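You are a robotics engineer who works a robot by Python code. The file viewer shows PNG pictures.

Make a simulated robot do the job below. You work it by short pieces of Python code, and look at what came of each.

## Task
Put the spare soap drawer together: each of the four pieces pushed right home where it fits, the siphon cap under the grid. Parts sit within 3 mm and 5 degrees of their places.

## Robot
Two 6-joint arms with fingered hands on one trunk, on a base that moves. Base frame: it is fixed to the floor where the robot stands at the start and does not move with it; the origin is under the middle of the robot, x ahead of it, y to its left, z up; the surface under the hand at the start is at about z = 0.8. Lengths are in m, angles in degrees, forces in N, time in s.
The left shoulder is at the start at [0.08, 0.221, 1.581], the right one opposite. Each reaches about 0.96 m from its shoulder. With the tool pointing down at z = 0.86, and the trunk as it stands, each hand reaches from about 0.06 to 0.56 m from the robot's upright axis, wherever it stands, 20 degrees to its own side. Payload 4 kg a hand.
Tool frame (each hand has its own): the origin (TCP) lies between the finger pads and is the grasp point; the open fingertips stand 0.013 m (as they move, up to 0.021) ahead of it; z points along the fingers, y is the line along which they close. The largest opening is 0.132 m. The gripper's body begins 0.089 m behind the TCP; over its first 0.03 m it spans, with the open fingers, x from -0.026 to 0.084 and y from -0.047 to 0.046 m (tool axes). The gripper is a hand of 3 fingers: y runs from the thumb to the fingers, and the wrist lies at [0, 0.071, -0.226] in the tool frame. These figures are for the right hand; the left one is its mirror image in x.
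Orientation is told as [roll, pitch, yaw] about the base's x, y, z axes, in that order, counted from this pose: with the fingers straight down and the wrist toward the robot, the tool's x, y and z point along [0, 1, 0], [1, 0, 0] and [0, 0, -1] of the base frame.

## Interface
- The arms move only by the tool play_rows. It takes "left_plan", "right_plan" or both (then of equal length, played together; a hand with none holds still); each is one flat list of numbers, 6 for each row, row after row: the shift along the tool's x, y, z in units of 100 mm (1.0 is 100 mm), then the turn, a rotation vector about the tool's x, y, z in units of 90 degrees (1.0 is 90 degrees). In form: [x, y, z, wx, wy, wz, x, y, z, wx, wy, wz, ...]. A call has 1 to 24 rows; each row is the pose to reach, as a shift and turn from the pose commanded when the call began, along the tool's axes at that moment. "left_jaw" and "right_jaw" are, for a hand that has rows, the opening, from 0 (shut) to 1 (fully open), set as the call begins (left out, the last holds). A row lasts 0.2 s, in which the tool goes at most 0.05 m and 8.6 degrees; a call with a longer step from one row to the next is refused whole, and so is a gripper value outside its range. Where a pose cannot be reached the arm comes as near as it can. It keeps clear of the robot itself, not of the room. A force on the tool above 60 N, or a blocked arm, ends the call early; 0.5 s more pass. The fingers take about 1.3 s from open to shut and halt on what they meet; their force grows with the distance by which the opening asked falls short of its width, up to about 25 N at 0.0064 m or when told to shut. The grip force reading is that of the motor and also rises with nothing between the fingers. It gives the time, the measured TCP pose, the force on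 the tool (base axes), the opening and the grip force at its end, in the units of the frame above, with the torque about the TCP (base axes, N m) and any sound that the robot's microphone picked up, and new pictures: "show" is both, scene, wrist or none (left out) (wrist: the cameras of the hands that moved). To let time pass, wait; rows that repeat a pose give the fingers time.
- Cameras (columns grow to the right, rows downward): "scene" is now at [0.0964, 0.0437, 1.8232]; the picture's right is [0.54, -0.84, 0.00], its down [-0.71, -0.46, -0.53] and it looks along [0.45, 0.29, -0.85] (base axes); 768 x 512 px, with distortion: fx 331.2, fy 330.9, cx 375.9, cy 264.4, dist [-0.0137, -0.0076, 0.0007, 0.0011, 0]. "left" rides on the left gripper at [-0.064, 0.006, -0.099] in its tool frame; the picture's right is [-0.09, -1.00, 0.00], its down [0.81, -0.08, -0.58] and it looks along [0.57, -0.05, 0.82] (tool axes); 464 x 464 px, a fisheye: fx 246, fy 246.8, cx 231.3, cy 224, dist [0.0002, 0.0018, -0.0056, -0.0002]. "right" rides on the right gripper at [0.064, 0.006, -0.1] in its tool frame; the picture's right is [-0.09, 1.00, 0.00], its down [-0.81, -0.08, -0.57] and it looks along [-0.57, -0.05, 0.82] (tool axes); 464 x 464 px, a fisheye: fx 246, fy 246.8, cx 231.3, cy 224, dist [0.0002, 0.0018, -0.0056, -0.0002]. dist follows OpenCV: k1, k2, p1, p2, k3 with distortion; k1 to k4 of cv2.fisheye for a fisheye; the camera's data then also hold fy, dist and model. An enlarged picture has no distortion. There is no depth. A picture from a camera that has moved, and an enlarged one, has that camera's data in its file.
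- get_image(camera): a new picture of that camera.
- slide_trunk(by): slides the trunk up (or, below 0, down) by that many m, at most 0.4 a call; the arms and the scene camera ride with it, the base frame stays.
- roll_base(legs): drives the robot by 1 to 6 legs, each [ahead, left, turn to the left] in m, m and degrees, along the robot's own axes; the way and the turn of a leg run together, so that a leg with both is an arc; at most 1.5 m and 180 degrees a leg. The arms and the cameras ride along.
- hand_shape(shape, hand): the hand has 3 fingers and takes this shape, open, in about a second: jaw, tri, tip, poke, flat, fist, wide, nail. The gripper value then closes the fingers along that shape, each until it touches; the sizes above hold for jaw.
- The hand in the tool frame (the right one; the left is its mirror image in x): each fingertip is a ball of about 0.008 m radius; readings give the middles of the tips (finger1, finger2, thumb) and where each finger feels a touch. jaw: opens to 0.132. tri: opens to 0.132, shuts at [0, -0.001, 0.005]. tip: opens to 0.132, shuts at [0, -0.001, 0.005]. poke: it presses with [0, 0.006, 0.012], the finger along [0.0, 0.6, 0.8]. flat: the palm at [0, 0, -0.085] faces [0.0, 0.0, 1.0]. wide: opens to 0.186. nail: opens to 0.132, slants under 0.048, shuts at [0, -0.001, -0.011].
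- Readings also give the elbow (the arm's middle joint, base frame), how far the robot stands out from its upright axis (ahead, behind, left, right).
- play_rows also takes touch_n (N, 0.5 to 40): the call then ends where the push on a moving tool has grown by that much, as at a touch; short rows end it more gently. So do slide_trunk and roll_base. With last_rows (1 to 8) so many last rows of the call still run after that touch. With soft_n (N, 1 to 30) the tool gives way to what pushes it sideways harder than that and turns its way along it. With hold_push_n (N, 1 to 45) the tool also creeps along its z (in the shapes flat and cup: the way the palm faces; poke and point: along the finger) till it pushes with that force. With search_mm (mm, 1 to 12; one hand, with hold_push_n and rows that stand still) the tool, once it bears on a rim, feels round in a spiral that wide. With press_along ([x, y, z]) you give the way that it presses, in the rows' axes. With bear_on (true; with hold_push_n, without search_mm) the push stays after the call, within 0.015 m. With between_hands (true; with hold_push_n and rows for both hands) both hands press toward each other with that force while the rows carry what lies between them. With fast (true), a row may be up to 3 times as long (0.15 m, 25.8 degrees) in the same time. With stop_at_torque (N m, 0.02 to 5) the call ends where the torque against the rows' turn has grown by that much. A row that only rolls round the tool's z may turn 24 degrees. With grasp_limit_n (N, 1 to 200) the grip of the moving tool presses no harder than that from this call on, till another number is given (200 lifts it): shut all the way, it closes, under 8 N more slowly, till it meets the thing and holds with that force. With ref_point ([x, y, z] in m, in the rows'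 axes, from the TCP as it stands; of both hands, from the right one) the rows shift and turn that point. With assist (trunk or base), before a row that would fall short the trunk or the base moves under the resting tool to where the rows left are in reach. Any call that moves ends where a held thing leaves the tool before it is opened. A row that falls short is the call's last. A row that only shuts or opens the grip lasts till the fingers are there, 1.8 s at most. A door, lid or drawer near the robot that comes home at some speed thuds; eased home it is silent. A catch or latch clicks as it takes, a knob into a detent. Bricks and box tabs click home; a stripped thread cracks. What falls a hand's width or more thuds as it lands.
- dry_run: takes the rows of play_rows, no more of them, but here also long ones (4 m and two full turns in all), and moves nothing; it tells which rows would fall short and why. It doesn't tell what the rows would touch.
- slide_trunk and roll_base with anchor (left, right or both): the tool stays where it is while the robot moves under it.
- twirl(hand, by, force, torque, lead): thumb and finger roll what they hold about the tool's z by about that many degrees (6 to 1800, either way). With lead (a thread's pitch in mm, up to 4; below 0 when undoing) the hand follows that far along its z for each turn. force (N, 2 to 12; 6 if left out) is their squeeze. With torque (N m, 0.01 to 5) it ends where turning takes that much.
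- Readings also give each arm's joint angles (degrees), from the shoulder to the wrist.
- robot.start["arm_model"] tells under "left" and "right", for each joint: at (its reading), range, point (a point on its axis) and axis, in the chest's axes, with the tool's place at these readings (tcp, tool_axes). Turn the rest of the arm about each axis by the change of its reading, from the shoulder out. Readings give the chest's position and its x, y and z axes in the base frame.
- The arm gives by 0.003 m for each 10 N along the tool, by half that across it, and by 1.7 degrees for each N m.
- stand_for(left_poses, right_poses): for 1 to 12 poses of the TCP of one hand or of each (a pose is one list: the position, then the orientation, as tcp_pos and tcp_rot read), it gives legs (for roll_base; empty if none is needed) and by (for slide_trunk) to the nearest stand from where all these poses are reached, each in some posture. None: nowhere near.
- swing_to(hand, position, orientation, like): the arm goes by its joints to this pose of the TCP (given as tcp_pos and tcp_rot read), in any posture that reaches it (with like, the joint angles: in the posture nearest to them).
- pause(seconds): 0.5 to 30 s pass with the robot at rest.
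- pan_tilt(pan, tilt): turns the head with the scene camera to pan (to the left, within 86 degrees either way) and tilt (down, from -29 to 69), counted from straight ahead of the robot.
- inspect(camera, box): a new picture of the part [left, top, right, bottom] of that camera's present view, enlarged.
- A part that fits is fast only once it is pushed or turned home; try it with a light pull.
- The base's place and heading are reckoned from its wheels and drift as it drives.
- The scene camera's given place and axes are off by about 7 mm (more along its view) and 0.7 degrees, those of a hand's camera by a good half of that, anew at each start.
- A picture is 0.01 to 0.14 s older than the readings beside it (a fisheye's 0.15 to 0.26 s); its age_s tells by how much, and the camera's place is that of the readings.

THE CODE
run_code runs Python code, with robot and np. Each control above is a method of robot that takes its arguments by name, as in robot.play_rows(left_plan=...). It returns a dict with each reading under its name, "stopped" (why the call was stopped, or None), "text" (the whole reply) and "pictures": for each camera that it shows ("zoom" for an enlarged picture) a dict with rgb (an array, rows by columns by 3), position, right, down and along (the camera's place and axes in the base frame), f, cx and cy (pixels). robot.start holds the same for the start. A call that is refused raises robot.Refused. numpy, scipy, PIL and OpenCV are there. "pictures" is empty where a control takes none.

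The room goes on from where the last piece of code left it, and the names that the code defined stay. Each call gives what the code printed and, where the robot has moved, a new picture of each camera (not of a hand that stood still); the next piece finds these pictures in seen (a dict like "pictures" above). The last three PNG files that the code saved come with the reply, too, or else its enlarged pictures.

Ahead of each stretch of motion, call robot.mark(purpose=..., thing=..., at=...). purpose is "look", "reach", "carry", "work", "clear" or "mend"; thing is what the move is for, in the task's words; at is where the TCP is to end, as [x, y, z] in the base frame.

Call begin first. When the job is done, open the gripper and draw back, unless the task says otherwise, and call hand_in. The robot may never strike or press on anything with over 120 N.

Request:
begin()

```text
The code runs in /workdir/runs/start0.
time_s: 0.0
left_tcp_pos: [0.2543, 0.7412, 1.0488]
left_tcp_rot: [-0.1, 0.1, 0.0]
left_wrist_force: [0.4, -0.5, -0.3]
left_moment: [0.01, 0.01, -0.02]
left_finger_gap: 0.1317
left_gripper_force: 0.1
left_shape: jaw
left_fingertips: [[-0.0115, 0.074, 0.0053], [0.0123, 0.0736, 0.0045], [0.0, -0.0751, 0.0038]]
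left_joint angles: [65.0, 31.3, 0.0, 64.3, -38.3, -110.1, -73.8]
left_elbow: [0.1775, 0.4275, 1.2778]
right_tcp_pos: [0.5637, 0.0655, 1.0174]
right_tcp_rot: [-0.2, 0.1, 0.0]
right_wrist_force: [-0.8, 0.1, 1.0]
right_moment: [-0.01, -0.04, -0.01]
right_finger_gap: 0.1318
right_gripper_force: 0.0
right_shape: jaw
right_fingertips: [[0.0121, 0.0739, 0.0052], [-0.0111, 0.0735, 0.0048], [0.0003, -0.0748, 0.0032]]
right_joint angles: [-27.2, 44.4, 0.0, 36.0, 19.0, -115.7, 30.0]
right_elbow: [0.3399, -0.0903, 1.34]
trunk travel left (down, up): [-0.834, 0.006]
robot x, y, heading: [0.0013, -0.0031, 0.1]
stands out: [0.701, 0.29, 0.79, 0.314]
chest position: [0.0038, 0.0041, 1.5819]
chest axes: [[1.0, 0.0, -0.0025], [0.0, 1.0, -0.0022], [0.0025, 0.0022, 1.0]]
head pan, tilt: [32.7, 57.9]
at 0 s; pictures: scene, right, left
```

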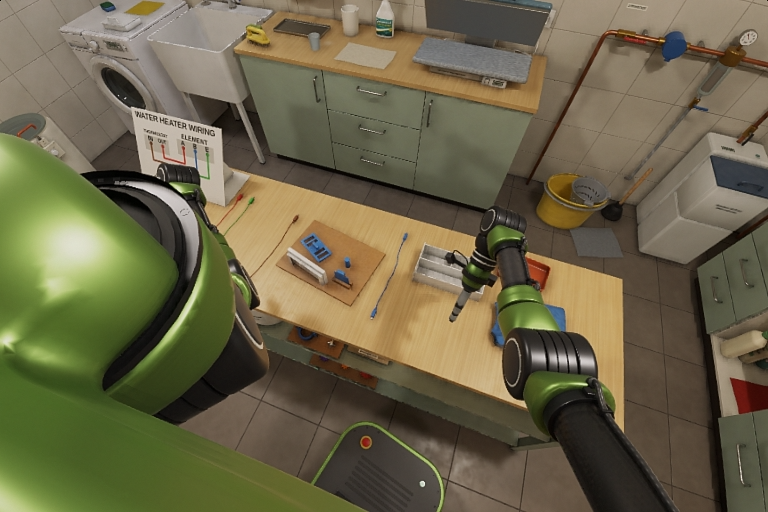

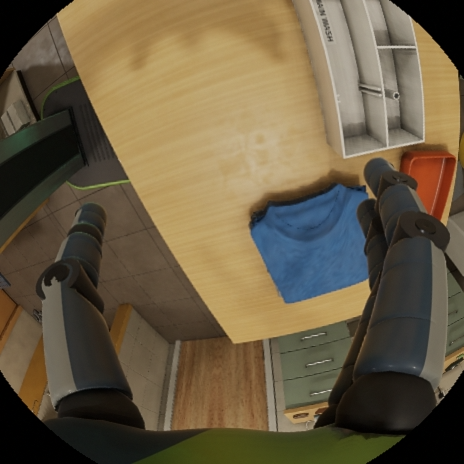

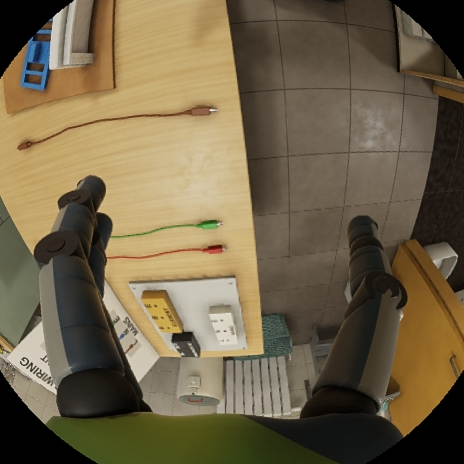

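```python
print(robot.start.keys())
print({k:v for k,v in robot.start['pictures']['scene'].items() if k!='rgb'})
r=robot.inspect(camera='scene',box=[268,210,396,310]); z1=r['pictures']['zoom']
print({k:v for k,v in z1.items() if k!='rgb'}, z1['rgb'].shape)
r=robot.inspect(camera='scene',box=[400,225,528,325]); z2=r['pictures']['zoom']
r=robot.inspect(camera='right',box=[290,0,464,174]); z3=r['pictures']['zoom']
print(robot.start['arm_model'])
```

```text
dict_keys(['stopped', 'text', 'time_s', 'left_tcp_pos', 'left_tcp_rot', 'left_wrist_force', 'left_moment', 'left_finger_gap', 'left_gripper_force', 'left_shape', 'left_fingertips', 'left_joint angles', 'left_elbow', 'right_tcp_pos', 'right_tcp_rot', 'right_wrist_force', 'right_moment', 'right_finger_gap', 'right_gripper_force', 'right_shape', 'right_fingertips', 'right_joint angles', 'right_elbow', 'trunk travel left (down, up)', 'robot x, y, heading', 'stands out', 'chest position', 'chest axes', 'head pan, tilt', 'pictures', 'arm_model'])
{'position': array([0.0964, 0.0437, 1.8232]), 'right': array([ 5.400e-01, -8.417e-01,  5.000e-04]), 'down': array([-0.714 , -0.4583, -0.5293]), 'along': array([ 0.4457,  0.2854, -0.8484]), 'f': 331.2, 'cx': 375.9, 'cy': 264.4, 'fy': 330.9, 'dist': array([-0.0137, -0.0076,  0.0007,  0.0011,  0.    ]), 'model': 'radial', 'age_s': 0.019}
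{'position': array([0.0964, 0.0437, 1.8232]), 'right': array([ 5.400e-01, -8.417e-01,  5.000e-04]), 'down': array([-0.714 , -0.4583, -0.5293]), 'along': array([ 0.4457,  0.2854, -0.8484]), 'f': 1690.7, 'cx': 608.9, 'cy': 278.7, 'age_s': 0.019} (512, 768, 3)
{'left': {'at': [65.01, 31.27, 0.0, 64.26, -38.27, -110.06, -73.84], 'range': [[-107.0, 107.0], [-66.0, 124.0], [0.0, 0.0], [2.0, 147.0], [-164.0, 164.0], [-115.0, 115.0], [-172.0, 172.0]], 'point': [[0.0758, 0.2171, 0.1044], [0.076, 0.2173, 0.0008], [0.1009, 0.2705, -0.0952], [0.1727, 0.4238, -0.2993], [0.2203, 0.5259, -0.3262], [0.3181, 0.7357, -0.3031], [0.2733, 0.7359, -0.3569]], 'axis': [[-0.0025, -0.0022, 1.0], [0.9064, -0.4225, 0.0014], [0.0, 0.0, 0.0], [0.9064, -0.4225, 0.0014], [-0.4203, -0.9019, -0.0994], [0.7383, -0.2763, -0.6153], [0.6397, -0.0025, 0.7687]], 'slides': [False, False, False, False, False, False, False], 'tcp': [0.2483, 0.7364, -0.529], 'tool_axes': [[-0.0001, 1.0, 0.0033], [1.0, 0.0001, 0.0041], [0.0041, 0.0033, -1.0]]}, 'right': {'at': [-27.17, 44.38, 0.0, 35.98, 19.03, -115.72, 29.96], 'range': [[-107.0, 107.0], [-66.0, 124.0], [0.0, 0.0], [2.0, 147.0], [-164.0, 164.0], [-115.0, 115.0], [-172.0, 172.0]], 'point': [[0.0758, -0.2245, 0.1034], [0.076, -0.2243, -0.0002], [0.1462, -0.1882, -0.0803], [0.3341, -0.0916, -0.2407], [0.4245, -0.0451, -0.2961], [0.6286, 0.0597, -0.3344], [0.5838, 0.0598, -0.3881]], 'axis': [[0.0025, 0.0022, -1.0], [0.4567, -0.8896, -0.0008], [0.0, 0.0, 0.0], [0.4567, -0.8896, -0.0008], [0.8775, 0.4506, -0.1644], [0.3839, -0.8652, -0.3225], [-0.6399, 0.0025, -0.7685]], 'slides': [False, False, False, False, False, False, False], 'tcp': [0.5588, 0.0604, -0.5602], 'tool_axes': [[-0.0001, 1.0, 0.0033], [1.0, 0.0001, 0.0038], [0.0038, 0.0033, -1.0]]}}
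at 0 s; pictures: 002_zoom.png, 003_zoom.png, 004_zoom.png
```

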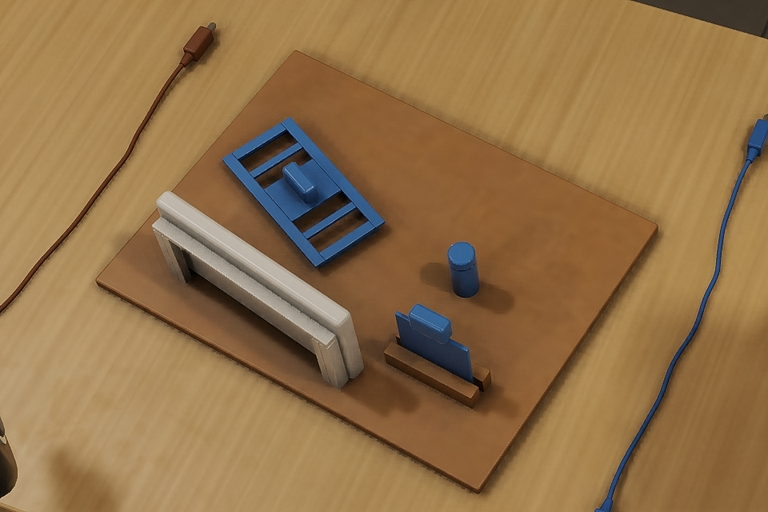

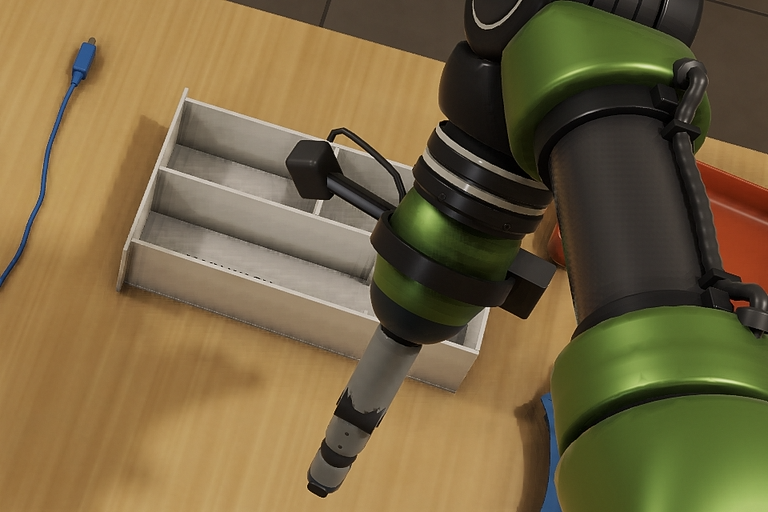

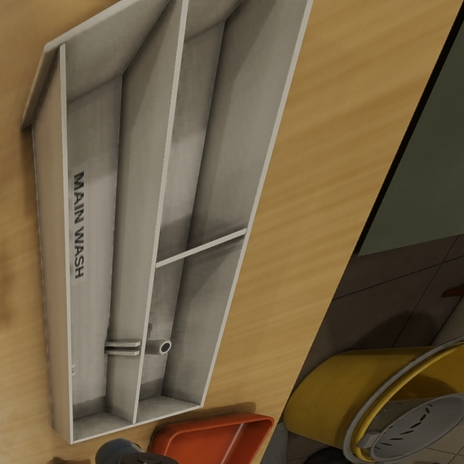

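```python
from PIL import Image
import cv2
def zoom(cam,box):
    return robot.inspect(camera=cam,box=box)['pictures']['zoom']
za=zoom('scene',[280,240,340,290])
zb=zoom('scene',[295,228,345,268])
zc=zoom('scene',[325,250,370,295])
```

```text
at 0 s; pictures: 005_zoom.png, 006_zoom.png, 007_zoom.png
```

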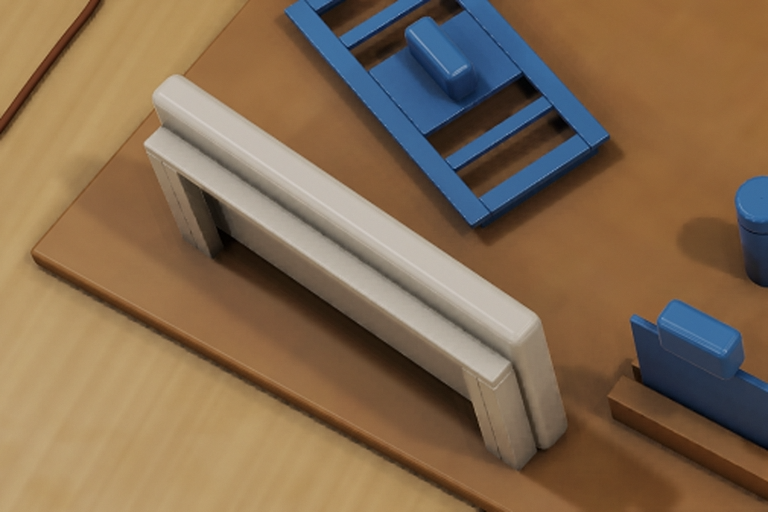

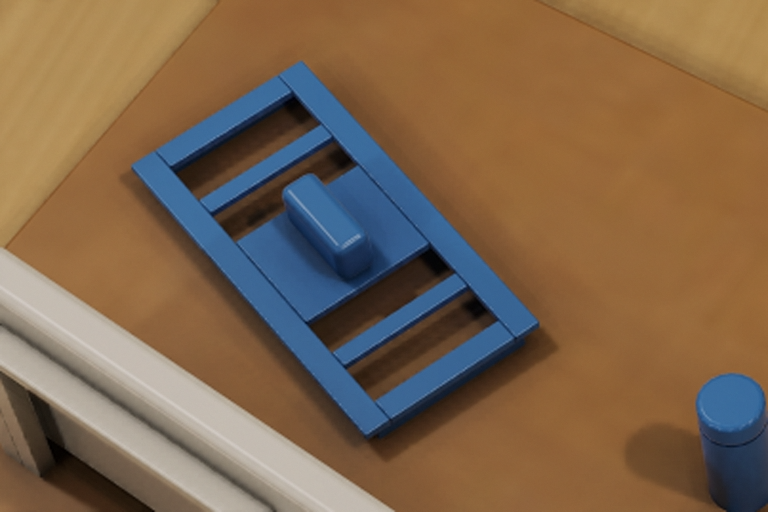

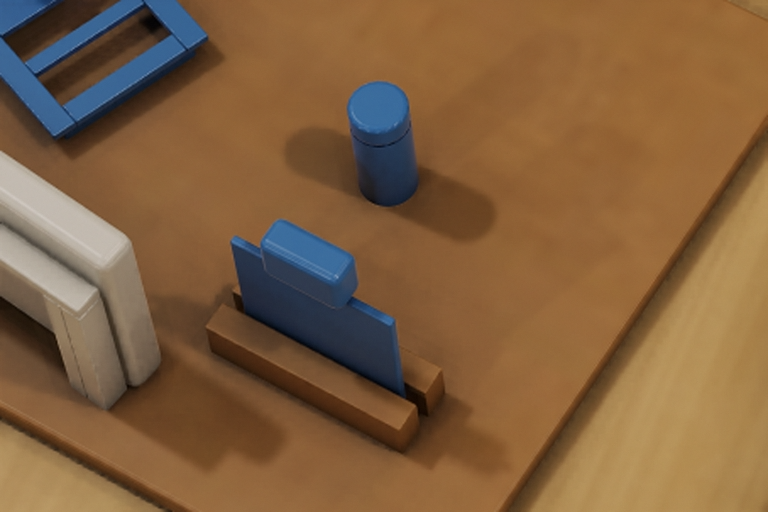

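```python
zd=zoom('right',[330,60,430,160])
ze=zoom('left',[10,0,120,110])
zf=zoom('scene',[405,232,465,292])
print({k:v for k,v in zd.items() if k!='rgb'})
print({k:v for k,v in ze.items() if k!='rgb'})
```

```text
{'position': array([0.5713, 0.1286, 1.1172]), 'right': array([ 0.9958, -0.0918, -0.0024]), 'down': array([-0.0738, -0.8149,  0.5749]), 'along': array([-0.0548, -0.5723, -0.8182]), 'f': 506.2, 'cx': -220.3, 'cy': 584.3, 'age_s': 0.183}
{'position': array([0.2586, 0.6765, 1.1474]), 'right': array([-0.9958, -0.0919,  0.0014]), 'down': array([-0.0743,  0.8151,  0.5745]), 'along': array([-0.0539,  0.572 , -0.8185]), 'f': 287.1, 'cx': 615.4, 'cy': 615.4, 'age_s': 0.178}
at 0 s; pictures: 008_zoom.png, 009_zoom.png, 010_zoom.png
```

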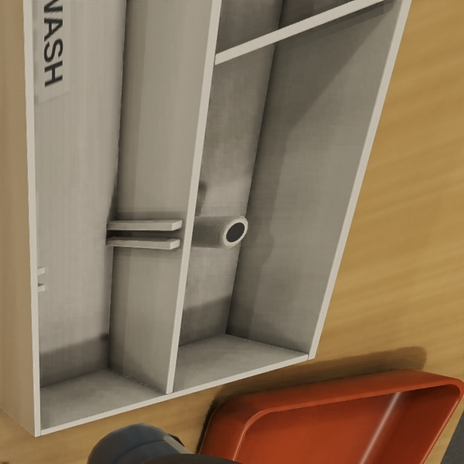

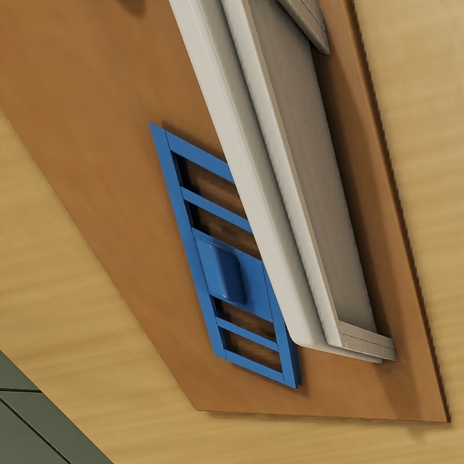

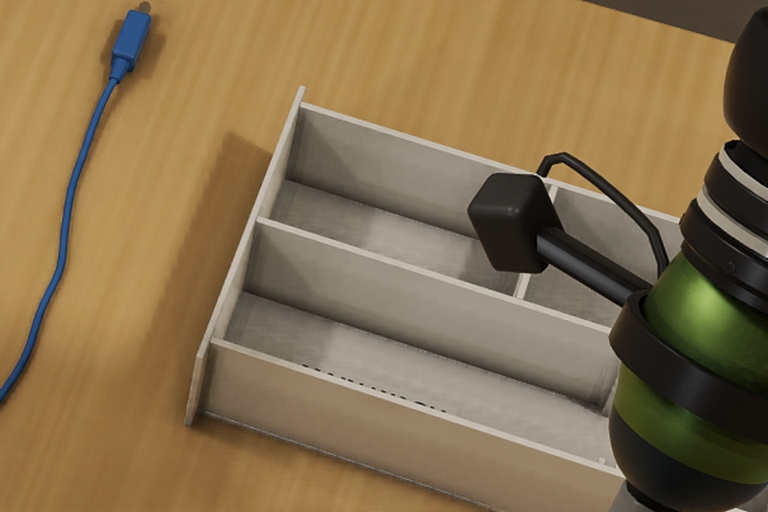

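```python
def ray(p,u,v):
    if p.get('model')=='radial':
        K=np.array([[p['f'],0,p['cx']],[0,p['fy'],p['cy']],[0,0,1]])
        x,y=cv2.undistortPoints(np.array([[[u,v]]],float),K,np.array(p['dist']))[0,0]
    elif p.get('model') is not None:
        K=np.array([[p['f'],0,p['cx']],[0,p['fy'],p['cy']],[0,0,1]])
        x,y=cv2.fisheye.undistortPoints(np.array([[[u,v]]],float),K,np.array(p['dist']))[0,0]
    else:
        x,y=(u-p['cx'])/p['f'],(v-p['cy'])/p['f']
    d=np.array(p['along'])+x*np.array(p['right'])+y*np.array(p['down'])
    return np.array(p['position']),d/np.linalg.norm(d)
def onz(p,u,v,z):
    o,d=ray(p,u,v); return o+d*(z-o[2])/d[2]
def tri(*obs):
    A=np.zeros((3,3));b=np.zeros(3);R=[]
    for p,u,v in obs:
        o,d=ray(p,u,v);M=np.eye(3)-np.outer(d,d);A+=M;b+=M@o;R.append((o,M))
    X=np.linalg.solve(A,b)
    return X,[round(float(np.linalg.norm(M@(X-o)))*1000,1) for o,M in R]
def proj(p,X):
    X=np.atleast_2d(np.array(X,float))-np.array(p['position'])
    c=np.stack([X@np.array(p['right']),X@np.array(p['down']),X@np.array(p['along'])],1)
    if p.get('model')=='radial':
        K=np.array([[p['f'],0,p['cx']],[0,p['fy'],p['cy']],[0,0,1]])
        return cv2.projectPoints(c,np.zeros(3),np.zeros(3),K,np.array(p['dist']))[0][:,0]
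    if p.get('model') is not None:
        K=np.array([[p['f'],0,p['cx']],[0,p['fy'],p['cy']],[0,0,1]])
        return cv2.fisheye.projectPoints(c[None],np.zeros(3),np.zeros(3),K,np.array(p['dist']))[0][0]
    return np.stack([p['cx']+p['f']*c[:,0]/c[:,2],p['cy']+p['f']*c[:,1]/c[:,2]],1)
np.set_printoptions(precision=4,suppress=True,linewidth=150)
print('plate top near',tri((zf,199,355),(z3,46,42)))
print('plate bot near',tri((zf,187,425),(z3,23,127)))
print('near wall front',tri((zf,213,341),(z3,63,45)))
print('cross mid',tri((zf,519,297),(z3,157,265)))
print('cross far',tri((zf,555,186),(z3,247,231)))
print('rear near',tri((z2,478,352),(z3,72,443)))
print('board corner near-left',tri((z1,96,283),(ze,449,421)))
print('board corner far-left',tri((z1,296,50),(ze,194,410)))
print('grid corners',tri((zb,133,167),(ze,296,388)),tri((zb,302,62),(ze,216,355)),tri((zb,538,324),(ze,149,122)))
```

```text
plate top near (array([0.624 , 0.238 , 0.8949]), [4.5, 4.5])
plate bot near (array([0.6284, 0.2404, 0.832 ]), [5.4, 5.4])
near wall front (array([0.6317, 0.2362, 0.8961]), [4.4, 4.4])
cross mid (array([0.5539, 0.1216, 1.1376]), [5.6, 5.6])
cross far (array([0.7314, 0.156 , 0.9335]), [7.7, 7.7])
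rear near (array([0.7155, 0.0149, 0.8224]), [2.4, 2.4])
board corner near-left (array([0.4337, 0.6993, 0.7875]), [3.9, 3.9])
board corner far-left (array([0.6847, 0.7129, 0.7889]), [0.7, 0.7])
grid corners (array([0.5648, 0.6854, 0.7997]), [2.3, 2.3]) (array([0.6228, 0.6672, 0.8004]), [1.9, 1.9]) (array([0.5822, 0.548 , 0.8045]), [2.3, 2.3])
at 0 s; pictures: none, as the robot has not moved
```

```python
S0=robot.start['pictures']['scene']
def topdown(p,z,x0,x1,y0,y1,res=0.001,grid=0.1):
    xs=np.arange(x1,x0,-res); ys=np.arange(y1,y0,-res)
    Y,X=np.meshgrid(ys,xs)
    P=np.stack([X.ravel(),Y.ravel(),np.full(X.size,z)],1)
    uv=proj(p,P).reshape(X.shape+(2,)).astype(np.float32)
    im=cv2.remap(np.ascontiguousarray(p['rgb']),uv[...,0],uv[...,1],cv2.INTER_CUBIC)
    if grid:
        for x in np.arange(np.ceil(x0/grid)*grid,x1,grid):
            r=int(round((x1-x)/res)); cv2.line(im,(0,r),(12,r),(255,0,0),1); cv2.putText(im,'%.2f'%x,(14,r+4),0,0.4,(255,0,0),1)
            for y in np.arange(np.ceil(y0/grid)*grid,y1,grid):
                c=int(round((y1-y)/res)); cv2.drawMarker(im,(c,r),(255,0,0),0,5,1)
        for y in np.arange(np.ceil(y0/grid)*grid,y1,grid):
            c=int(round((y1-y)/res)); cv2.putText(im,'%.2f'%y,(c-14,12),0,0.4,(255,0,0),1)
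    return im
Image.fromarray(topdown(S0,0.785,0.1,1.1,-0.5,1.2,0.0015)).save('td.png')
for n,uv in dict(a=(270,318),b=(524,407),c=(624,279),d=(250,174)).items(): print(n,onz(S0,*uv,0.785))
print('base front',onz(S0,365,423,0.3),onz(S0,365,423,0.2))
```

```text
a [0.2705 0.578  0.785 ]
b [ 0.4618 -0.2366  0.785 ]
c [ 1.0757 -0.3974  0.785 ]
d [0.7392 1.1257 0.785 ]
base front [0.2133 0.1724 0.3   ] [0.2209 0.1808 0.2   ]
at 0 s; pictures: td.png
```

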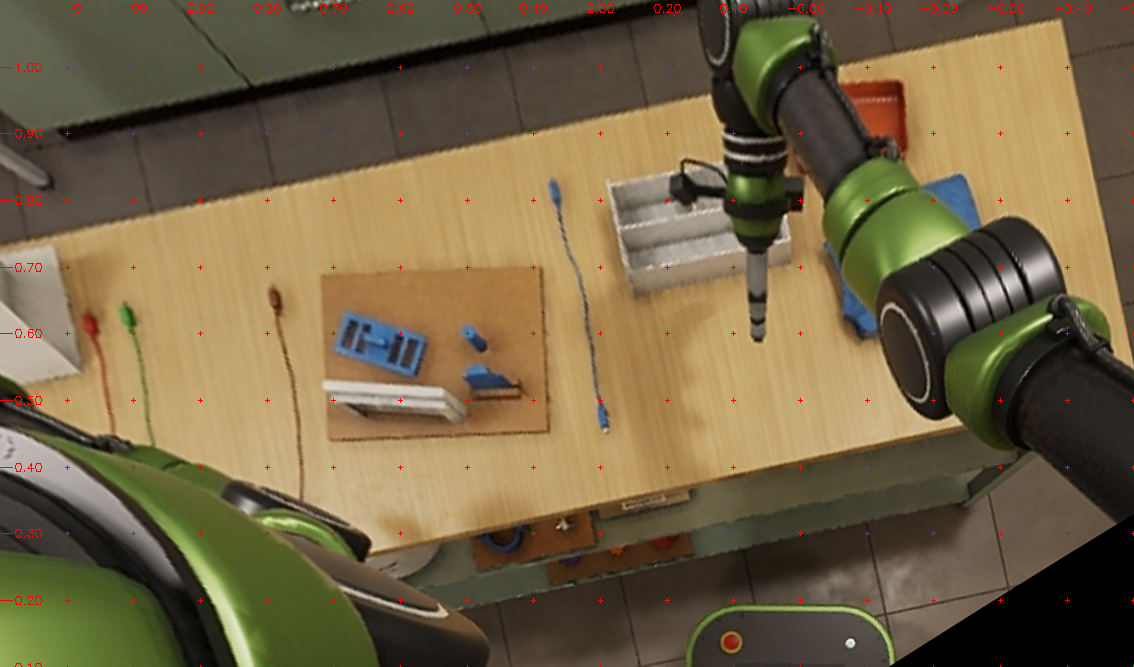

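```python
from scipy.spatial.transform import Rotation as Rot
from scipy.optimize import least_squares
R0=np.array([[0,1,0],[1,0,0],[0,0,-1.]]).T
def Rrpy(rpy): return Rot.from_euler('xyz',rpy,degrees=True).as_matrix()@R0
def rpyR(R): return Rot.from_matrix(R@R0.T).as_euler('xyz',degrees=True)
AM=robot.start['arm_model']
def fk(h,q,full=False):
    m=AM[h]; R=np.eye(3); t=np.zeros(3); pts=[]
    for i in range(7):
        a=np.array(m['axis'][i]); p=np.array(m['point'][i]); pts.append(R@p+t)
        if np.linalg.norm(a)<0.5: continue
        Ri=Rot.from_rotvec(a/np.linalg.norm(a)*np.radians(q[i]-m['at'][i])).as_matrix()
        t=t+R@(p-Ri@p); R=R@Ri
    P=R@np.array(m['tcp'])+t; RR=R@np.array(m['tool_axes']).T
    return (P,RR,np.array(pts)) if full else (P,RR)
idx=[0,1,3,4,5,6]
def ik(h,P,R,q0):
    def f(x):
        q=np.zeros(7);q[idx]=x;p,r=fk(h,q)
        return np.r_[(p-P)*5,Rot.from_matrix(r@R.T).as_rotvec()]
    s=least_squares(f,np.array(q0,float)[idx],method='lm')
    q=np.zeros(7);q[idx]=s.x
    rg=np.array(AM[h]['range'])[idx]
    return q,np.linalg.norm(s.fun),np.min(np.minimum(s.x-rg[:,0],rg[:,1]-s.x))
def Rz(a): return Rot.from_euler('z',a,degrees=True).as_matrix()
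poses={'cap':([0.575,0.48,0.83],102),'capP':([0.78,0.09,0.85],102),'capPh':([0.78,0.09,0.93],102),'grid':([0.58,0.62,0.81],-20),'grid2':([0.58,0.62,0.81],160),'gridP':([0.78,0.09,0.86],12),'gridP2':([0.78,0.09,0.86],192),
'div':([0.52,0.45,0.85],172),'div0':([0.52,0.45,0.85],-8),'divP':([0.72,0.07,0.86],102),'front':([0.49,0.58,0.86],-5),'fronth':([0.49,0.58,0.97],-5),'frontP':([0.72,0.25,0.86],102),'frontPh':([0.72,0.25,0.97],102)}
def test(u,v,hd,dz,h='left'):
    b=Rz(12.5)@np.array([u,v,0]); C=b+np.array([0,0,1.582+dz])
    print('stand',b,hd,dz)
    for n,(P,yaw) in poses.items():
        Pc=Rz(-hd)@(np.array(P)-C); Rc=Rrpy([0,0,yaw-hd])
        q=np.array(AM[h]['at']); 
        y0=0
        for s in np.linspace(0.2,1,5):
            q,e,m=ik(h,np.array(AM[h]['tcp'])*(1-s)+Pc*s,Rrpy([0,0,(yaw-hd)*s]),q)
        print('  ',n,np.round(q[idx]),round(e,3),round(m))
test(0.08,0.05,12.5,-0.15)
test(0.08,0.0,12.5,-0.25)
print(robot.stand_for(left_poses=[P+[0,0,y] for n,(P,y) in poses.items() if n in('cap','capP','grid','gridP','div0','divP','front','frontP','frontPh')]))
```

```text
stand [0.0673 0.0661 0.    ] 12.5 -0.15
   cap [ 16.  24.  63.  39. -99.  76.] 0.0 16
   capP [-25.  55.  12.  46. -51.  89.] 0.186 10
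   capPh [-24.  62.  12.  42. -60.  96.] 0.06 10
   grid [ 16.  51.  12. -29. -89. -42.] 0.076 10
   grid2 [ 27.  28.  53.  38. -65. 109.] 0.0 50
   gridP [-27.  58.  12.  17. -89.  23.] 0.437 10
   gridP2 [-32.  56.  12. -35. -35. 235.] 0.075 -63
   div [ 12.   1.  98.  23. -66. 144.] 0.0 28
   div0 [   4.   21.   71.  -20. -128.  -32.] 0.0 -13
   divP [-27.  52.  19.  42. -59.  98.] 0.0 17
   front [  18.   26.   65.  -27. -123.  -44.] 0.0 -8
   fronth [  18.   28.   82.  -34. -138.  -56.] 0.0 -23
   frontP [-10.  42.  38.  41. -76.  91.] 0.0 36
   frontPh [-10.  39.  61.  39. -92. 104.] 0.0 23
stand [0.0781 0.0173 0.    ] 12.5 -0.25
   cap [  21.   27.   76.   41. -114.   82.] 0.0 1
   capP [-20.  55.  29.  40. -73. 101.] 0.0 27
   capPh [-20.  53.  47.  38. -85. 111.] 0.0 30
   grid [  20.   50.   33.  -32. -106.  -55.] 0.0 9
   grid2 [ 32.  31.  66.  36. -79. 115.] 0.0 36
   gridP [ -23.   66.   12.   15. -104.   23.] 0.245 10
   gridP2 [-28.  43.  53. -20. -61. 212.] 0.0 -40
   div [ 19.   6. 109.  25. -83. 144.] 0.0 28
   div0 [   9.   24.   85.  -30. -140.  -48.] 0.0 -25
   divP [-23.  39.  61.  37. -84. 113.] 0.0 31
   front [  23.   30.   76.  -35. -133.  -59.] 0.0 -18
   fronth [  23.   35.   86.  -46. -145.  -74.] 0.0 -30
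   frontP [ -6.  38.  62.  40. -95. 101.] 0.0 20
   frontPh [  -6.   42.   74.   42. -106.  111.] 0.0 9
{'stopped': None, 'text': 'legs: None\nby: None', 'legs': None, 'by': None, 'pictures': {}}
at 0 s; pictures: scene
```

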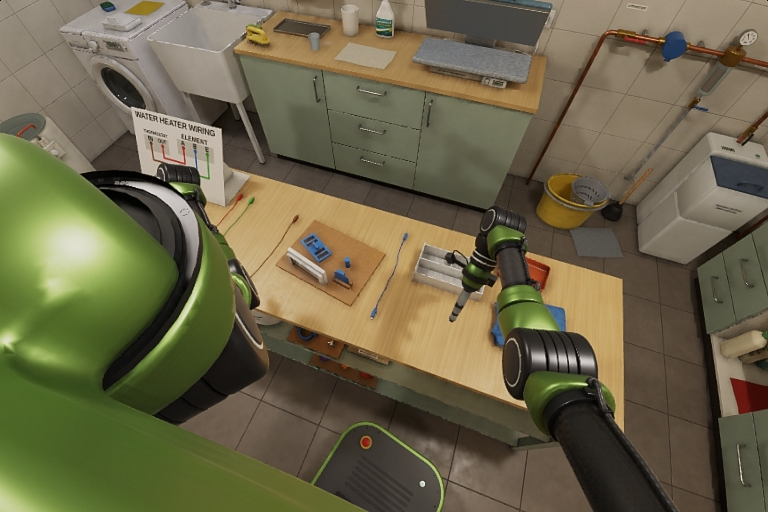

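```python
zg=zoom('scene',[270,300,570,500])
zh=zoom('right',[0,50,170,220])
zi=zoom('scene',[490,400,580,460])
print('floor?',onz(S0,515,449,0.0),onz(S0,515,449,0.0)@Rz(12.5))
```

```text
floor? [ 0.5309 -0.4775  0.    ] [ 0.4149 -0.581   0.    ]
at 0 s; pictures: 013_zoom.png, 014_zoom.png, 015_zoom.png
```

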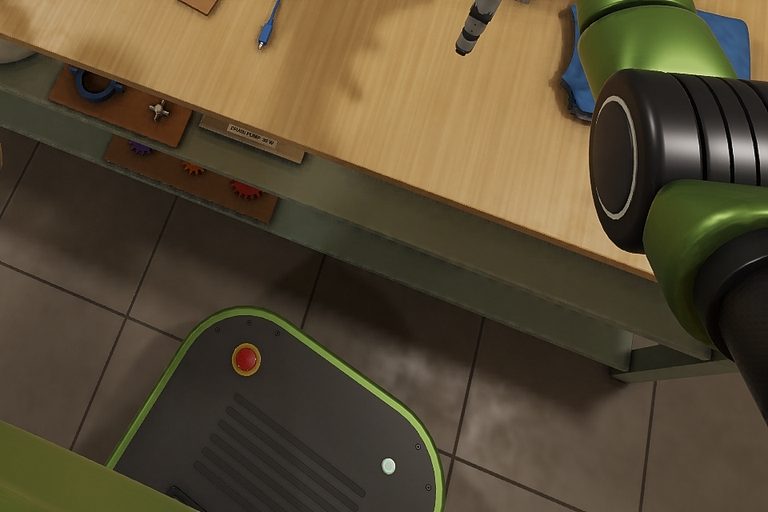

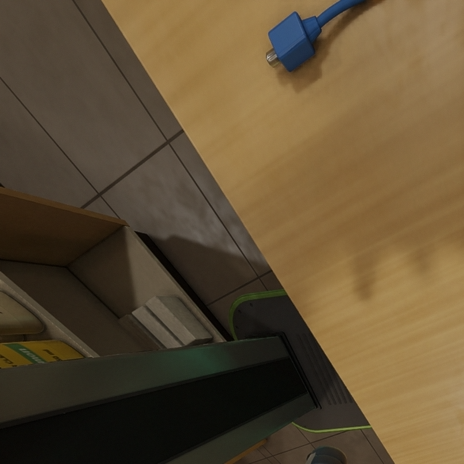

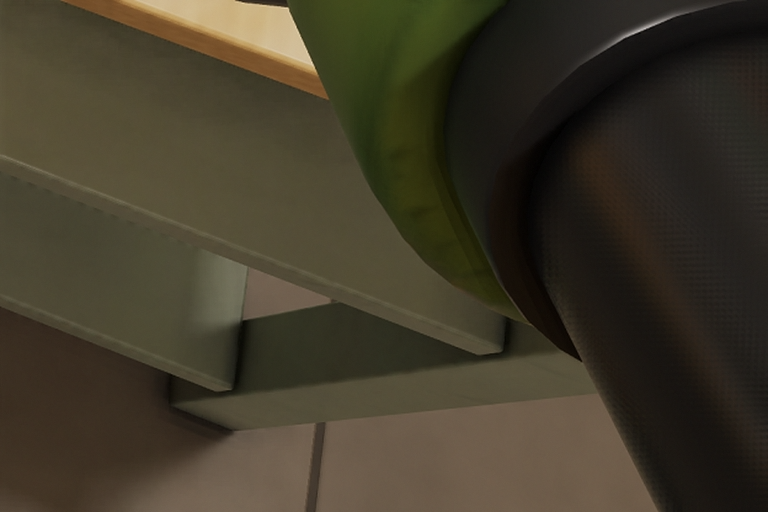

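```python
for h in (0.1,0.15,0.2,0.25,0.3):
    print(h,onz(zg,150,405,h)[:2],onz(zh,260,292,h)[:2],'front',onz(zg,345,358,h)[:2],'corner',onz(zg,255,307,h)[:2],onz(zh,230,320,h)[:2])
# fast numeric IK
def mk(h):
    m=AM[h]; A=np.array(m['axis'])[idx]; A/=np.linalg.norm(A,axis=1)[:,None]
    return A,np.array(m['point'])[idx],np.array(m['at'])[idx],np.array(m['tcp']),np.array(m['tool_axes']).T,np.array(m['range'])[idx]
MK={h:mk(h) for h in('left','right')}
def rod(a,t):
    K=np.array([[0,-a[2],a[1]],[a[2],0,-a[0]],[-a[1],a[0],0]]); return np.eye(3)+np.sin(t)*K+(1-np.cos(t))*K@K
def fkj(h,x):
    A,Pp,at,tcp,TA,rg=MK[h]; R=np.eye(3);t=np.zeros(3);ax=[];pt=[]
    for i in range(6):
        ax.append(R@A[i]);pt.append(R@Pp[i]+t)
        Ri=rod(A[i],np.radians(x[i]-at[i])); t=t+R@(Pp[i]-Ri@Pp[i]);R=R@Ri
    P=R@tcp+t; ax=np.array(ax);pt=np.array(pt)
    return P,R@TA,np.vstack([np.cross(ax,P-pt).T,ax.T]),pt
def ik6(h,P,R,x0,it=25):
    x=np.array(x0,float)
    for k in range(it):
        p,r,J,_=fkj(h,x); e=np.r_[P-p,Rot.from_matrix(R@r.T).as_rotvec()]
        if np.linalg.norm(e)<2e-4:break
        d=np.degrees(J.T@np.linalg.solve(J@J.T+1e-4*np.eye(6),e)); x+=d*min(1,25/np.abs(d).max()); x[2]=max(x[2],13)
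    rg=MK[h][5]
    m=np.minimum(x-rg[:,0],rg[:,1]-x); m[2]=min(m[2],x[2]-15)
    return x,np.linalg.norm(e),m.min()
def solve(h,P,yaw,base,hd,dz,tilt=None):
    C=np.r_[base[:2],1.582+dz]; Pc=Rz(-hd)@(np.array(P)-C); Rc=Rrpy([0,0,yaw-hd])
    if tilt is not None: Rc=Rc@Rot.from_rotvec(tilt,degrees=True).as_matrix()
    s=1 if h=='left' else -1
    az=np.degrees(np.arctan2(s*Pc[1]-0.221,Pc[0]-0.08)); rel=s*(yaw-hd)-az
    x0=[az,35,55,35*np.sin(np.radians(rel)),-90,rel] if h=='left' else [az,35,55,-35*np.sin(np.radians(rel)),-90,-rel]
    return ik6(h,Pc,Rc,x0)
print(solve('right',[0.5637,0.0655,1.0174],0,[0,0],0,0),solve('left',[0.2543,0.7412,1.0488],0,[0,0],0,0))
def best(h,P,zs,yaw,base,hd):
    out=[]
    for dz in np.arange(0,-0.45,-0.05):
        ms=[]
        for z in zs:
            x,e,m=solve(h,[P[0],P[1],z],yaw,base,hd,dz); ms.append(m if e<1e-3 else -99)
        out.append(int(min(ms)))
    return out
for h,v0s,items in (('left',(-0.15,-0.05,0.05),[('cap',(.575,.48),(.82,.93),102),('capP',(.78,.09),(.84,.92),102),('grid',(.58,.62),(.81,.9),160),('grid',(.58,.62),(.81,.9),-20),('gridP',(.78,.09),(.86,.9),12),('div',(.52,.45),(.84,.93),172),('divP',(.72,.07),(.86,.93),102),('front',(.49,.58),(.86,.9),-5),('frontP',(.72,.25),(.86,.95),102)]),
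  ('right',(0.2,0.3,0.4),[('cap',(.575,.48),(.82,.93),-78),('capP',(.78,.09),(.84,.92),-78),('grid',(.58,.62),(.81,.9),-20),('gridP',(.78,.09),(.86,.9),-168),('div',(.52,.45),(.84,.93),-8),('divP',(.72,.07),(.86,.93),-78),('front',(.49,.58),(.86,.9),-5),('frontP',(.72,.25),(.86,.95),102),('front',(.49,.58),(.86,.9),-185),('frontP',(.72,.25),(.86,.95),-78)])):
    for v0 in v0s:
        b=Rz(12.5)@np.array([0.1,v0,0]); print(h,v0,b)
        for n,P,zs,y in items: print('   %7s %5d'%(n,y),best(h,P,zs,y,b,12.5))
```

```text
0.1 [0.0115 0.2449] [-0.1786  0.2641] front [ 0.2629 -0.0102] corner [0.2449 0.1746] [-0.3486  0.1947]
0.15 [0.014  0.2391] [-0.1418  0.2574] front [ 0.2581 -0.0087] corner [0.2406 0.1708] [-0.3034  0.1915]
0.2 [0.0164 0.2332] [-0.1049  0.2508] front [ 0.2532 -0.0071] corner [0.2363 0.167 ] [-0.2582  0.1882]
0.25 [0.0189 0.2274] [-0.0681  0.2441] front [ 0.2484 -0.0055] corner [0.2319 0.1632] [-0.213  0.185]
0.3 [0.0214 0.2215] [-0.0312  0.2375] front [ 0.2436 -0.004 ] corner [0.2276 0.1594] [-0.1677  0.1817]
(array([ -27.4035,   48.3937,   27.4871,   18.522 , -111.6644,   28.7403]), np.float64(1.1076565258227544e-06), np.float64(3.3355793302730063)) (array([  64.6211,   32.8622,   60.8453,  -37.9883, -109.0689,  -72.5133]), np.float64(2.566696192203977e-06), np.float64(5.931056723079962))
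left -0.15 [ 0.1301 -0.1248  0.    ]
       cap   102 [-99, -99, -99, -2, -8, -13, -18, -22, -25]
      capP   102 [-99, -99, -99, 15, 20, 15, 10, 5, 1]
      grid   160 [-99, -99, -99, -99, -99, 15, 20, 15, 11]
      grid   -20 [-99, -99, -99, -99, -99, -99, -99, -99, -4]
     gridP    12 [-99, -99, -99, -99, -99, -99, -18, -25, -31]
       div   172 [29, 42, 35, 28, 21, 15, 9, 3, -1]
      divP   102 [-99, 18, 26, 20, 14, 9, 4, 0, -4]
     front    -5 [-99, -99, -99, 5, -2, -8, -13, -18, -22]
    frontP   102 [-99, -99, 16, 10, 4, 0, -4, -8, -11]
left -0.05 [ 0.1085 -0.0272  0.    ]
       cap   102 [-99, -99, 4, -2, -7, -12, -17, -21, -24]
      capP   102 [-99, -99, -99, -99, 20, 23, 18, 13, 9]
      grid   160 [-99, -99, -99, 21, 28, 22, 17, 12, 7]
      grid   -20 [-99, -99, -99, -99, -99, -2, -8, -13, -16]
     gridP    12 [-99, -99, -99, -99, -99, -99, -99, -99, -99]
       div   172 [45, 43, 39, 31, 24, 17, 10, 3, -3]
      divP   102 [-99, -99, 26, 28, 22, 17, 12, 7, 3]
     front    -5 [-99, 2, 1, -6, -13, -18, -23, -28, -31]
    frontP   102 [-99, -99, 21, 16, 10, 5, 0, -3, -6]
left 0.05 [0.0868 0.0705 0.    ]
       cap   102 [-99, 14, 7, 1, -3, -8, -13, -17, -20]
      capP   102 [-99, -99, -99, -99, -99, 8, 24, 23, 18]
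      grid   160 [-99, -99, 29, 35, 28, 22, 16, 11, 6]
      grid   -20 [-99, -99, -99, -99, -6, -12, -18, -22, -26]
     gridP    12 [-99, -99, -99, -99, -99, -99, -99, -99, -99]
       div   172 [33, 29, 26, 23, 20, 17, 12, 4, -3]
      divP   102 [-99, -99, -99, 22, 32, 26, 20, 16, 11]
     front    -5 [-99, 0, -7, -15, -21, -27, -32, -37, -40]
    frontP   102 [-99, -99, 14, 23, 17, 12, 7, 3, 0]
right 0.2 [0.0543 0.2169 0.    ]
       cap   -78 [-99, -99, -92, -79, -72, -67, -63, -59, -55]
      capP   -78 [-99, -99, -99, 7, 9, 4, 0, -4, -8]
      grid   -20 [-99, -99, -99, -99, -99, -99, -99, -99, -99]
     gridP  -168 [-99, -17, -16, -15, -14, -13, -13, -12, -12]
       div    -8 [-99, -99, -99, -3, -9, -14, -19, -23, -26]
      divP   -78 [-99, 12, 13, 7, 1, -3, -8, -12, -15]
     front    -5 [-99, -99, -99, -99, -99, -99, 0, -6, -10]
    frontP   102 [-99, -99, -99, 7, 1, -3, -7, -11, -14]
     front  -185 [-99, -99, -99, 16, 31, 25, 19, 15, 10]
    frontP   -78 [-106, -99, -104, -96, -90, -85, -80, -76, -71]
right 0.3 [0.0327 0.3145 0.    ]
       cap   -78 [-99, -102, -89, -82, -77, -72, -67, -63, -59]
      capP   -78 [-99, -99, -99, -99, 5, 2, -2, -6, -10]
      grid   -20 [-99, -99, -99, -99, -99, -99, -99, -1, -5]
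     gridP  -168 [-99, -38, -31, -28, -26, -24, -23, -21, -20]
       div    -8 [-99, 1, -6, -13, -19, -24, -29, -32, -35]
      divP   -78 [-99, -99, 11, 4, -1, -6, -11, -15, -18]
     front    -5 [-99, -99, -99, 3, -3, -9, -14, -19, -22]
    frontP   102 [-99, -99, 17, 10, 5, 0, -4, -8, -11]
     front  -185 [-99, 22, 39, 33, 26, 21, 15, 10, 5]
    frontP   -78 [-113, -105, -111, -104, -98, -93, -88, -83, -78]
right 0.4 [0.0111 0.4122 0.    ]
       cap   -78 [-99, -104, -95, -89, -84, -79, -74, -69, -64]
      capP   -78 [-99, -99, -99, -99, -99, -99, 0, -5, -9]
      grid   -20 [-99, -99, -99, -99, -99, -3, -9, -13, -17]
     gridP  -168 [-99, -99, -49, -41, -37, -35, -32, -30, -29]
       div    -8 [-99, -6, -14, -21, -27, -32, -37, -41, -43]
      divP   -78 [-99, -99, -99, -99, -1, -6, -11, -15, -19]
     front    -5 [-99, 9, 0, -7, -14, -19, -24, -29, -32]
    frontP   102 [-108, -100, -106, -99, -93, -88, -83, -78, -73]
     front  -185 [33, 47, 40, 33, 26, 20, 14, 8, 2]
    frontP   -78 [-99, -99, 2, 8, 2, -2, -6, -10, -13]
at 0 s; pictures: none, as the robot has not moved
```

```python
def solve(h,P,yaw,base,hd,dz,tilt=None):
    C=np.r_[base[:2],1.578+dz]+np.array([0.003,0.005,0]); Pc=Rz(-hd)@(np.array(P)-C); Rc=Rrpy([0,0,yaw-hd])
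    if tilt is not None: Rc=Rc@Rot.from_rotvec(tilt,degrees=True).as_matrix()
    s=1 if h=='left' else -1
    az=np.degrees(np.arctan2(s*Pc[1]-0.221,Pc[0]-0.08)); rel=s*(yaw-hd)-az
    return ik6(h,Pc,Rc,[az,35,55,35*np.sin(np.radians(rel)),-90,rel])
items=[('cap',(.575,.48),(.82,),135),('cap',(.575,.48),(.93,),135),('capP',(.78,.09),(.84,.92),102),('grid',(.58,.62),(.81,),-20),('gridH',(.58,.62),(.87,),-20),('gridP',(.78,.09),(.86,.92),-168),('div',(.52,.45),(.84,.93),172),('divP',(.72,.07),(.86,.93),102),('front',(.49,.58),(.86,),-5),('frontH',(.49,.58),(.92,),-5),('frontP',(.72,.25),(.86,.95),102)]
print(np.arange(0,-0.45,-0.05))
for b,hd in (([0.11,0],0),([0.12,-0.08],0),([0.13,-0.15],0)):
    print(b,hd)
    for n,P,zs,y in items: print('   %7s %5d'%(n,y),best('left',P,zs,y,np.array(b),hd))
for y in (-100,-130,-150,-165):
    print(y,best('right',(0.72,-0.22),(1.0,),y,np.array([0.11,0]),0))
```

```text
[ 0.   -0.05 -0.1  -0.15 -0.2  -0.25 -0.3  -0.35 -0.4 ]
[0.11, 0] 0
       cap   135 [24, 38, 31, 24, 18, 12, 6, 0, -4]
       cap   135 [30, 23, 17, 11, 5, 0, -5, -10, -14]
      capP   102 [-99, -99, 15, 30, 24, 18, 13, 8, 4]
      grid   -20 [-99, -99, -99, 17, 9, 1, -4, -10, -14]
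     gridH   -20 [-99, -99, 16, 7, 0, -5, -11, -15, -19]
     gridP  -168 [-99, 24, 24, 21, 19, 16, 14, 12, 11]
       div   172 [50, 43, 36, 28, 21, 13, 5, -1, -8]
      divP   102 [6, 33, 32, 25, 19, 14, 8, 3, 0]
     front    -5 [16, 11, 2, -4, -11, -17, -22, -27, -31]
    frontH    -5 [9, 1, -6, -12, -18, -23, -28, -31, -34]
    frontP   102 [2, 24, 17, 11, 6, 1, -3, -7, -11]
[0.12, -0.08] 0
       cap   135 [-99, 24, 29, 22, 16, 10, 4, 0, -5]
       cap   135 [28, 21, 14, 8, 3, -1, -6, -10, -14]
      capP   102 [-99, -99, 24, 24, 18, 12, 7, 3, -1]
      grid   -20 [-99, -99, -99, -99, -99, 12, 5, 0, -5]
     gridH   -20 [-99, -99, -99, 6, 11, 3, -1, -6, -11]
     gridP  -168 [13, 17, 14, 12, 10, 9, 7, 6, 4]
       div   172 [45, 38, 32, 25, 18, 11, 5, -1, -7]
      divP   102 [20, 32, 25, 19, 13, 8, 3, -1, -6]
     front    -5 [-99, 10, 11, 3, -3, -9, -15, -19, -23]
    frontH    -5 [16, 9, 1, -4, -10, -16, -20, -24, -27]
    frontP   102 [-99, 19, 12, 7, 1, -3, -7, -11, -14]
[0.13, -0.15] 0
       cap   135 [-99, -99, 21, 23, 16, 9, 4, 0, -5]
       cap   135 [25, 21, 14, 8, 3, -1, -6, -10, -13]
      capP   102 [-99, -99, 25, 19, 13, 8, 3, -1, -5]
      grid   -20 [-99, -99, -99, -99, -99, -99, -99, 11, 4]
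     gridH   -20 [-99, -99, -99, -99, -99, 0, 9, 3, -1]
     gridP  -168 [9, 7, 5, 4, 3, 2, 1, 0, 0]
       div   172 [32, 36, 30, 23, 17, 11, 5, 0, -5]
      divP   102 [22, 26, 20, 14, 8, 3, -1, -6, -10]
     front    -5 [-99, -99, -99, 13, 5, -1, -7, -12, -16]
    frontH    -5 [-99, -99, 11, 3, -2, -8, -13, -17, -20]
    frontP   102 [-99, 16, 9, 3, -1, -6, -10, -14, -17]
-100 [24, 17, 12, 6, 1, -3, -7, -11, -14]
-130 [41, 34, 27, 21, 15, 9, 3, -1, -5]
-150 [30, 27, 24, 21, 18, 15, 8, 3, -2]
-165 [12, 10, 8, 7, 5, 4, 2, 1, 0]
at 0 s; pictures: none, as the robot has not moved
```

```python
R00=robot.start['pictures']['right']; L00=robot.start['pictures']['left']
robot.mark(purpose='reach',thing='drawer front',at=[0.364,0.741,1.049])
st=robot.roll_base(legs=[[0.11,0,0]])
print(st['text'])
```

```text
time_s: 2.2
left_tcp_pos: [0.3646, 0.7415, 1.0472]
left_tcp_rot: [-0.1, 0.0, -0.1]
left_wrist_force: [0.1, 0.9, 0.3]
left_moment: [0.0, -0.01, 0.0]
left_finger_gap: 0.1317
left_gripper_force: 0.0
left_shape: jaw
left_fingertips: [[-0.0115, 0.074, 0.0053], [0.0123, 0.0736, 0.0045], [0.0, -0.0751, 0.0038]]
left_joint angles: [65.0, 31.3, 0.0, 64.1, -38.3, -110.0, -73.8]
left_elbow: [0.2872, 0.426, 1.2793]
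right_tcp_pos: [0.6734, 0.064, 1.0179]
right_tcp_rot: [-0.2, 0.1, -0.1]
right_wrist_force: [0.2, 0.6, -0.2]
right_moment: [-0.01, -0.03, 0.02]
right_finger_gap: 0.1318
right_gripper_force: 0.2
right_shape: jaw
right_fingertips: [[0.0121, 0.0739, 0.0052], [-0.0111, 0.0735, 0.0048], [0.0003, -0.0748, 0.0032]]
right_joint angles: [-27.2, 44.5, 0.0, 35.6, 19.0, -115.6, 30.0]
right_elbow: [0.449, -0.0835, 1.341]
trunk travel left (down, up): [-0.834, 0.006]
robot x, y, heading: [0.1118, -0.0003, 0.1]
stands out: [0.699, 0.29, 0.79, 0.314]
chest position: [0.1112, 0.0045, 1.5808]
chest axes: [[1.0, -0.0023, -0.0012], [0.0023, 1.0, -0.0021], [0.0012, 0.0021, 1.0]]
head pan, tilt: [32.7, 57.9]
at 2 s; pictures: scene, right, left
```

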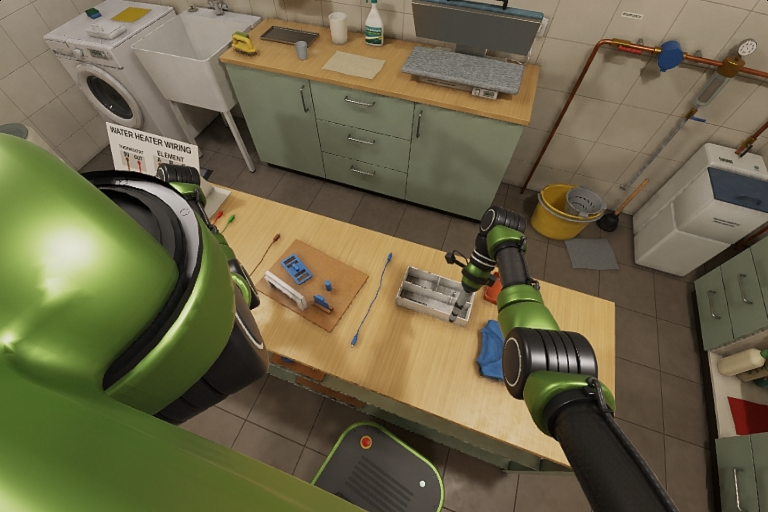

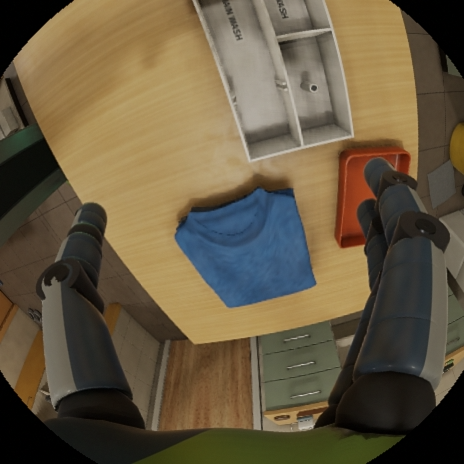

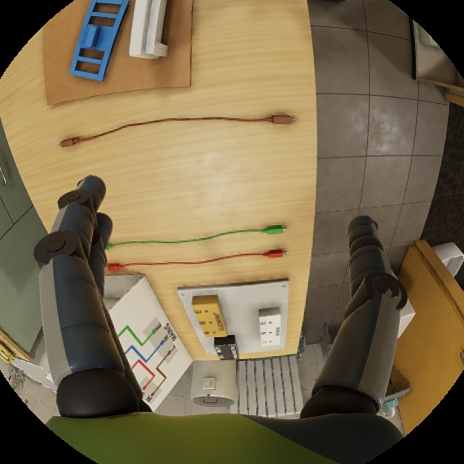

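```python
st1=st
S1=seen['scene'];R1=seen['right'];L1=seen['left']
r1a=zoom('right',[195,0,365,170])
r1b=zoom('right',[220,20,345,145])
s1a=zoom('scene',[388,258,490,326])
```

```text
at 2 s; pictures: 018_zoom.png, 019_zoom.png, 020_zoom.png
```

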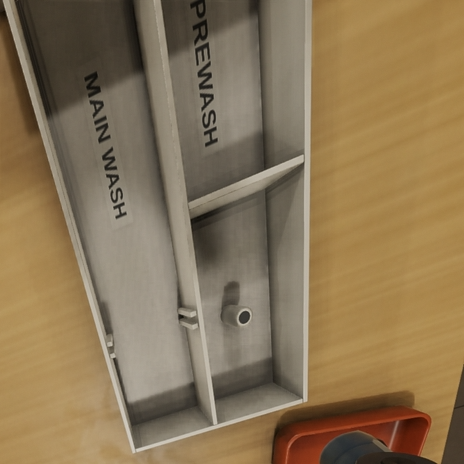

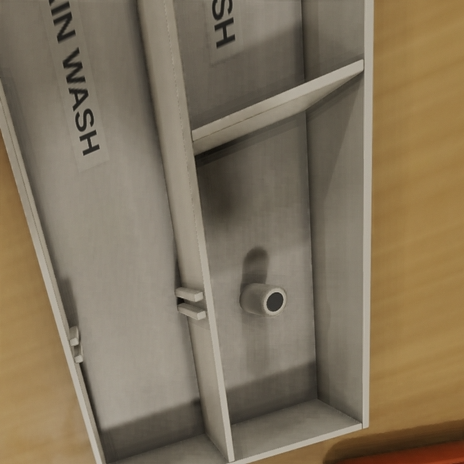

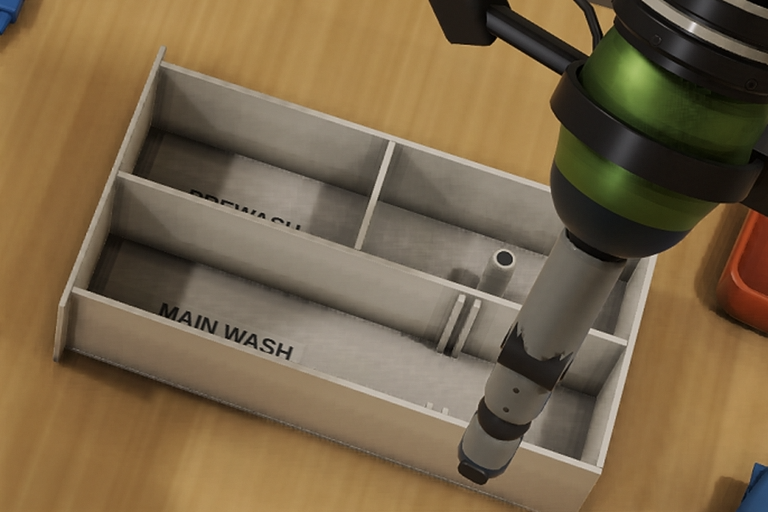

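```python
l1a=zoom('left',[60,0,180,120])
s1b=zoom('scene',[255,245,351,315])
s1c=zoom('scene',[258,265,318,315])
```

```text
at 2 s; pictures: 021_zoom.png, 022_zoom.png, 023_zoom.png
```

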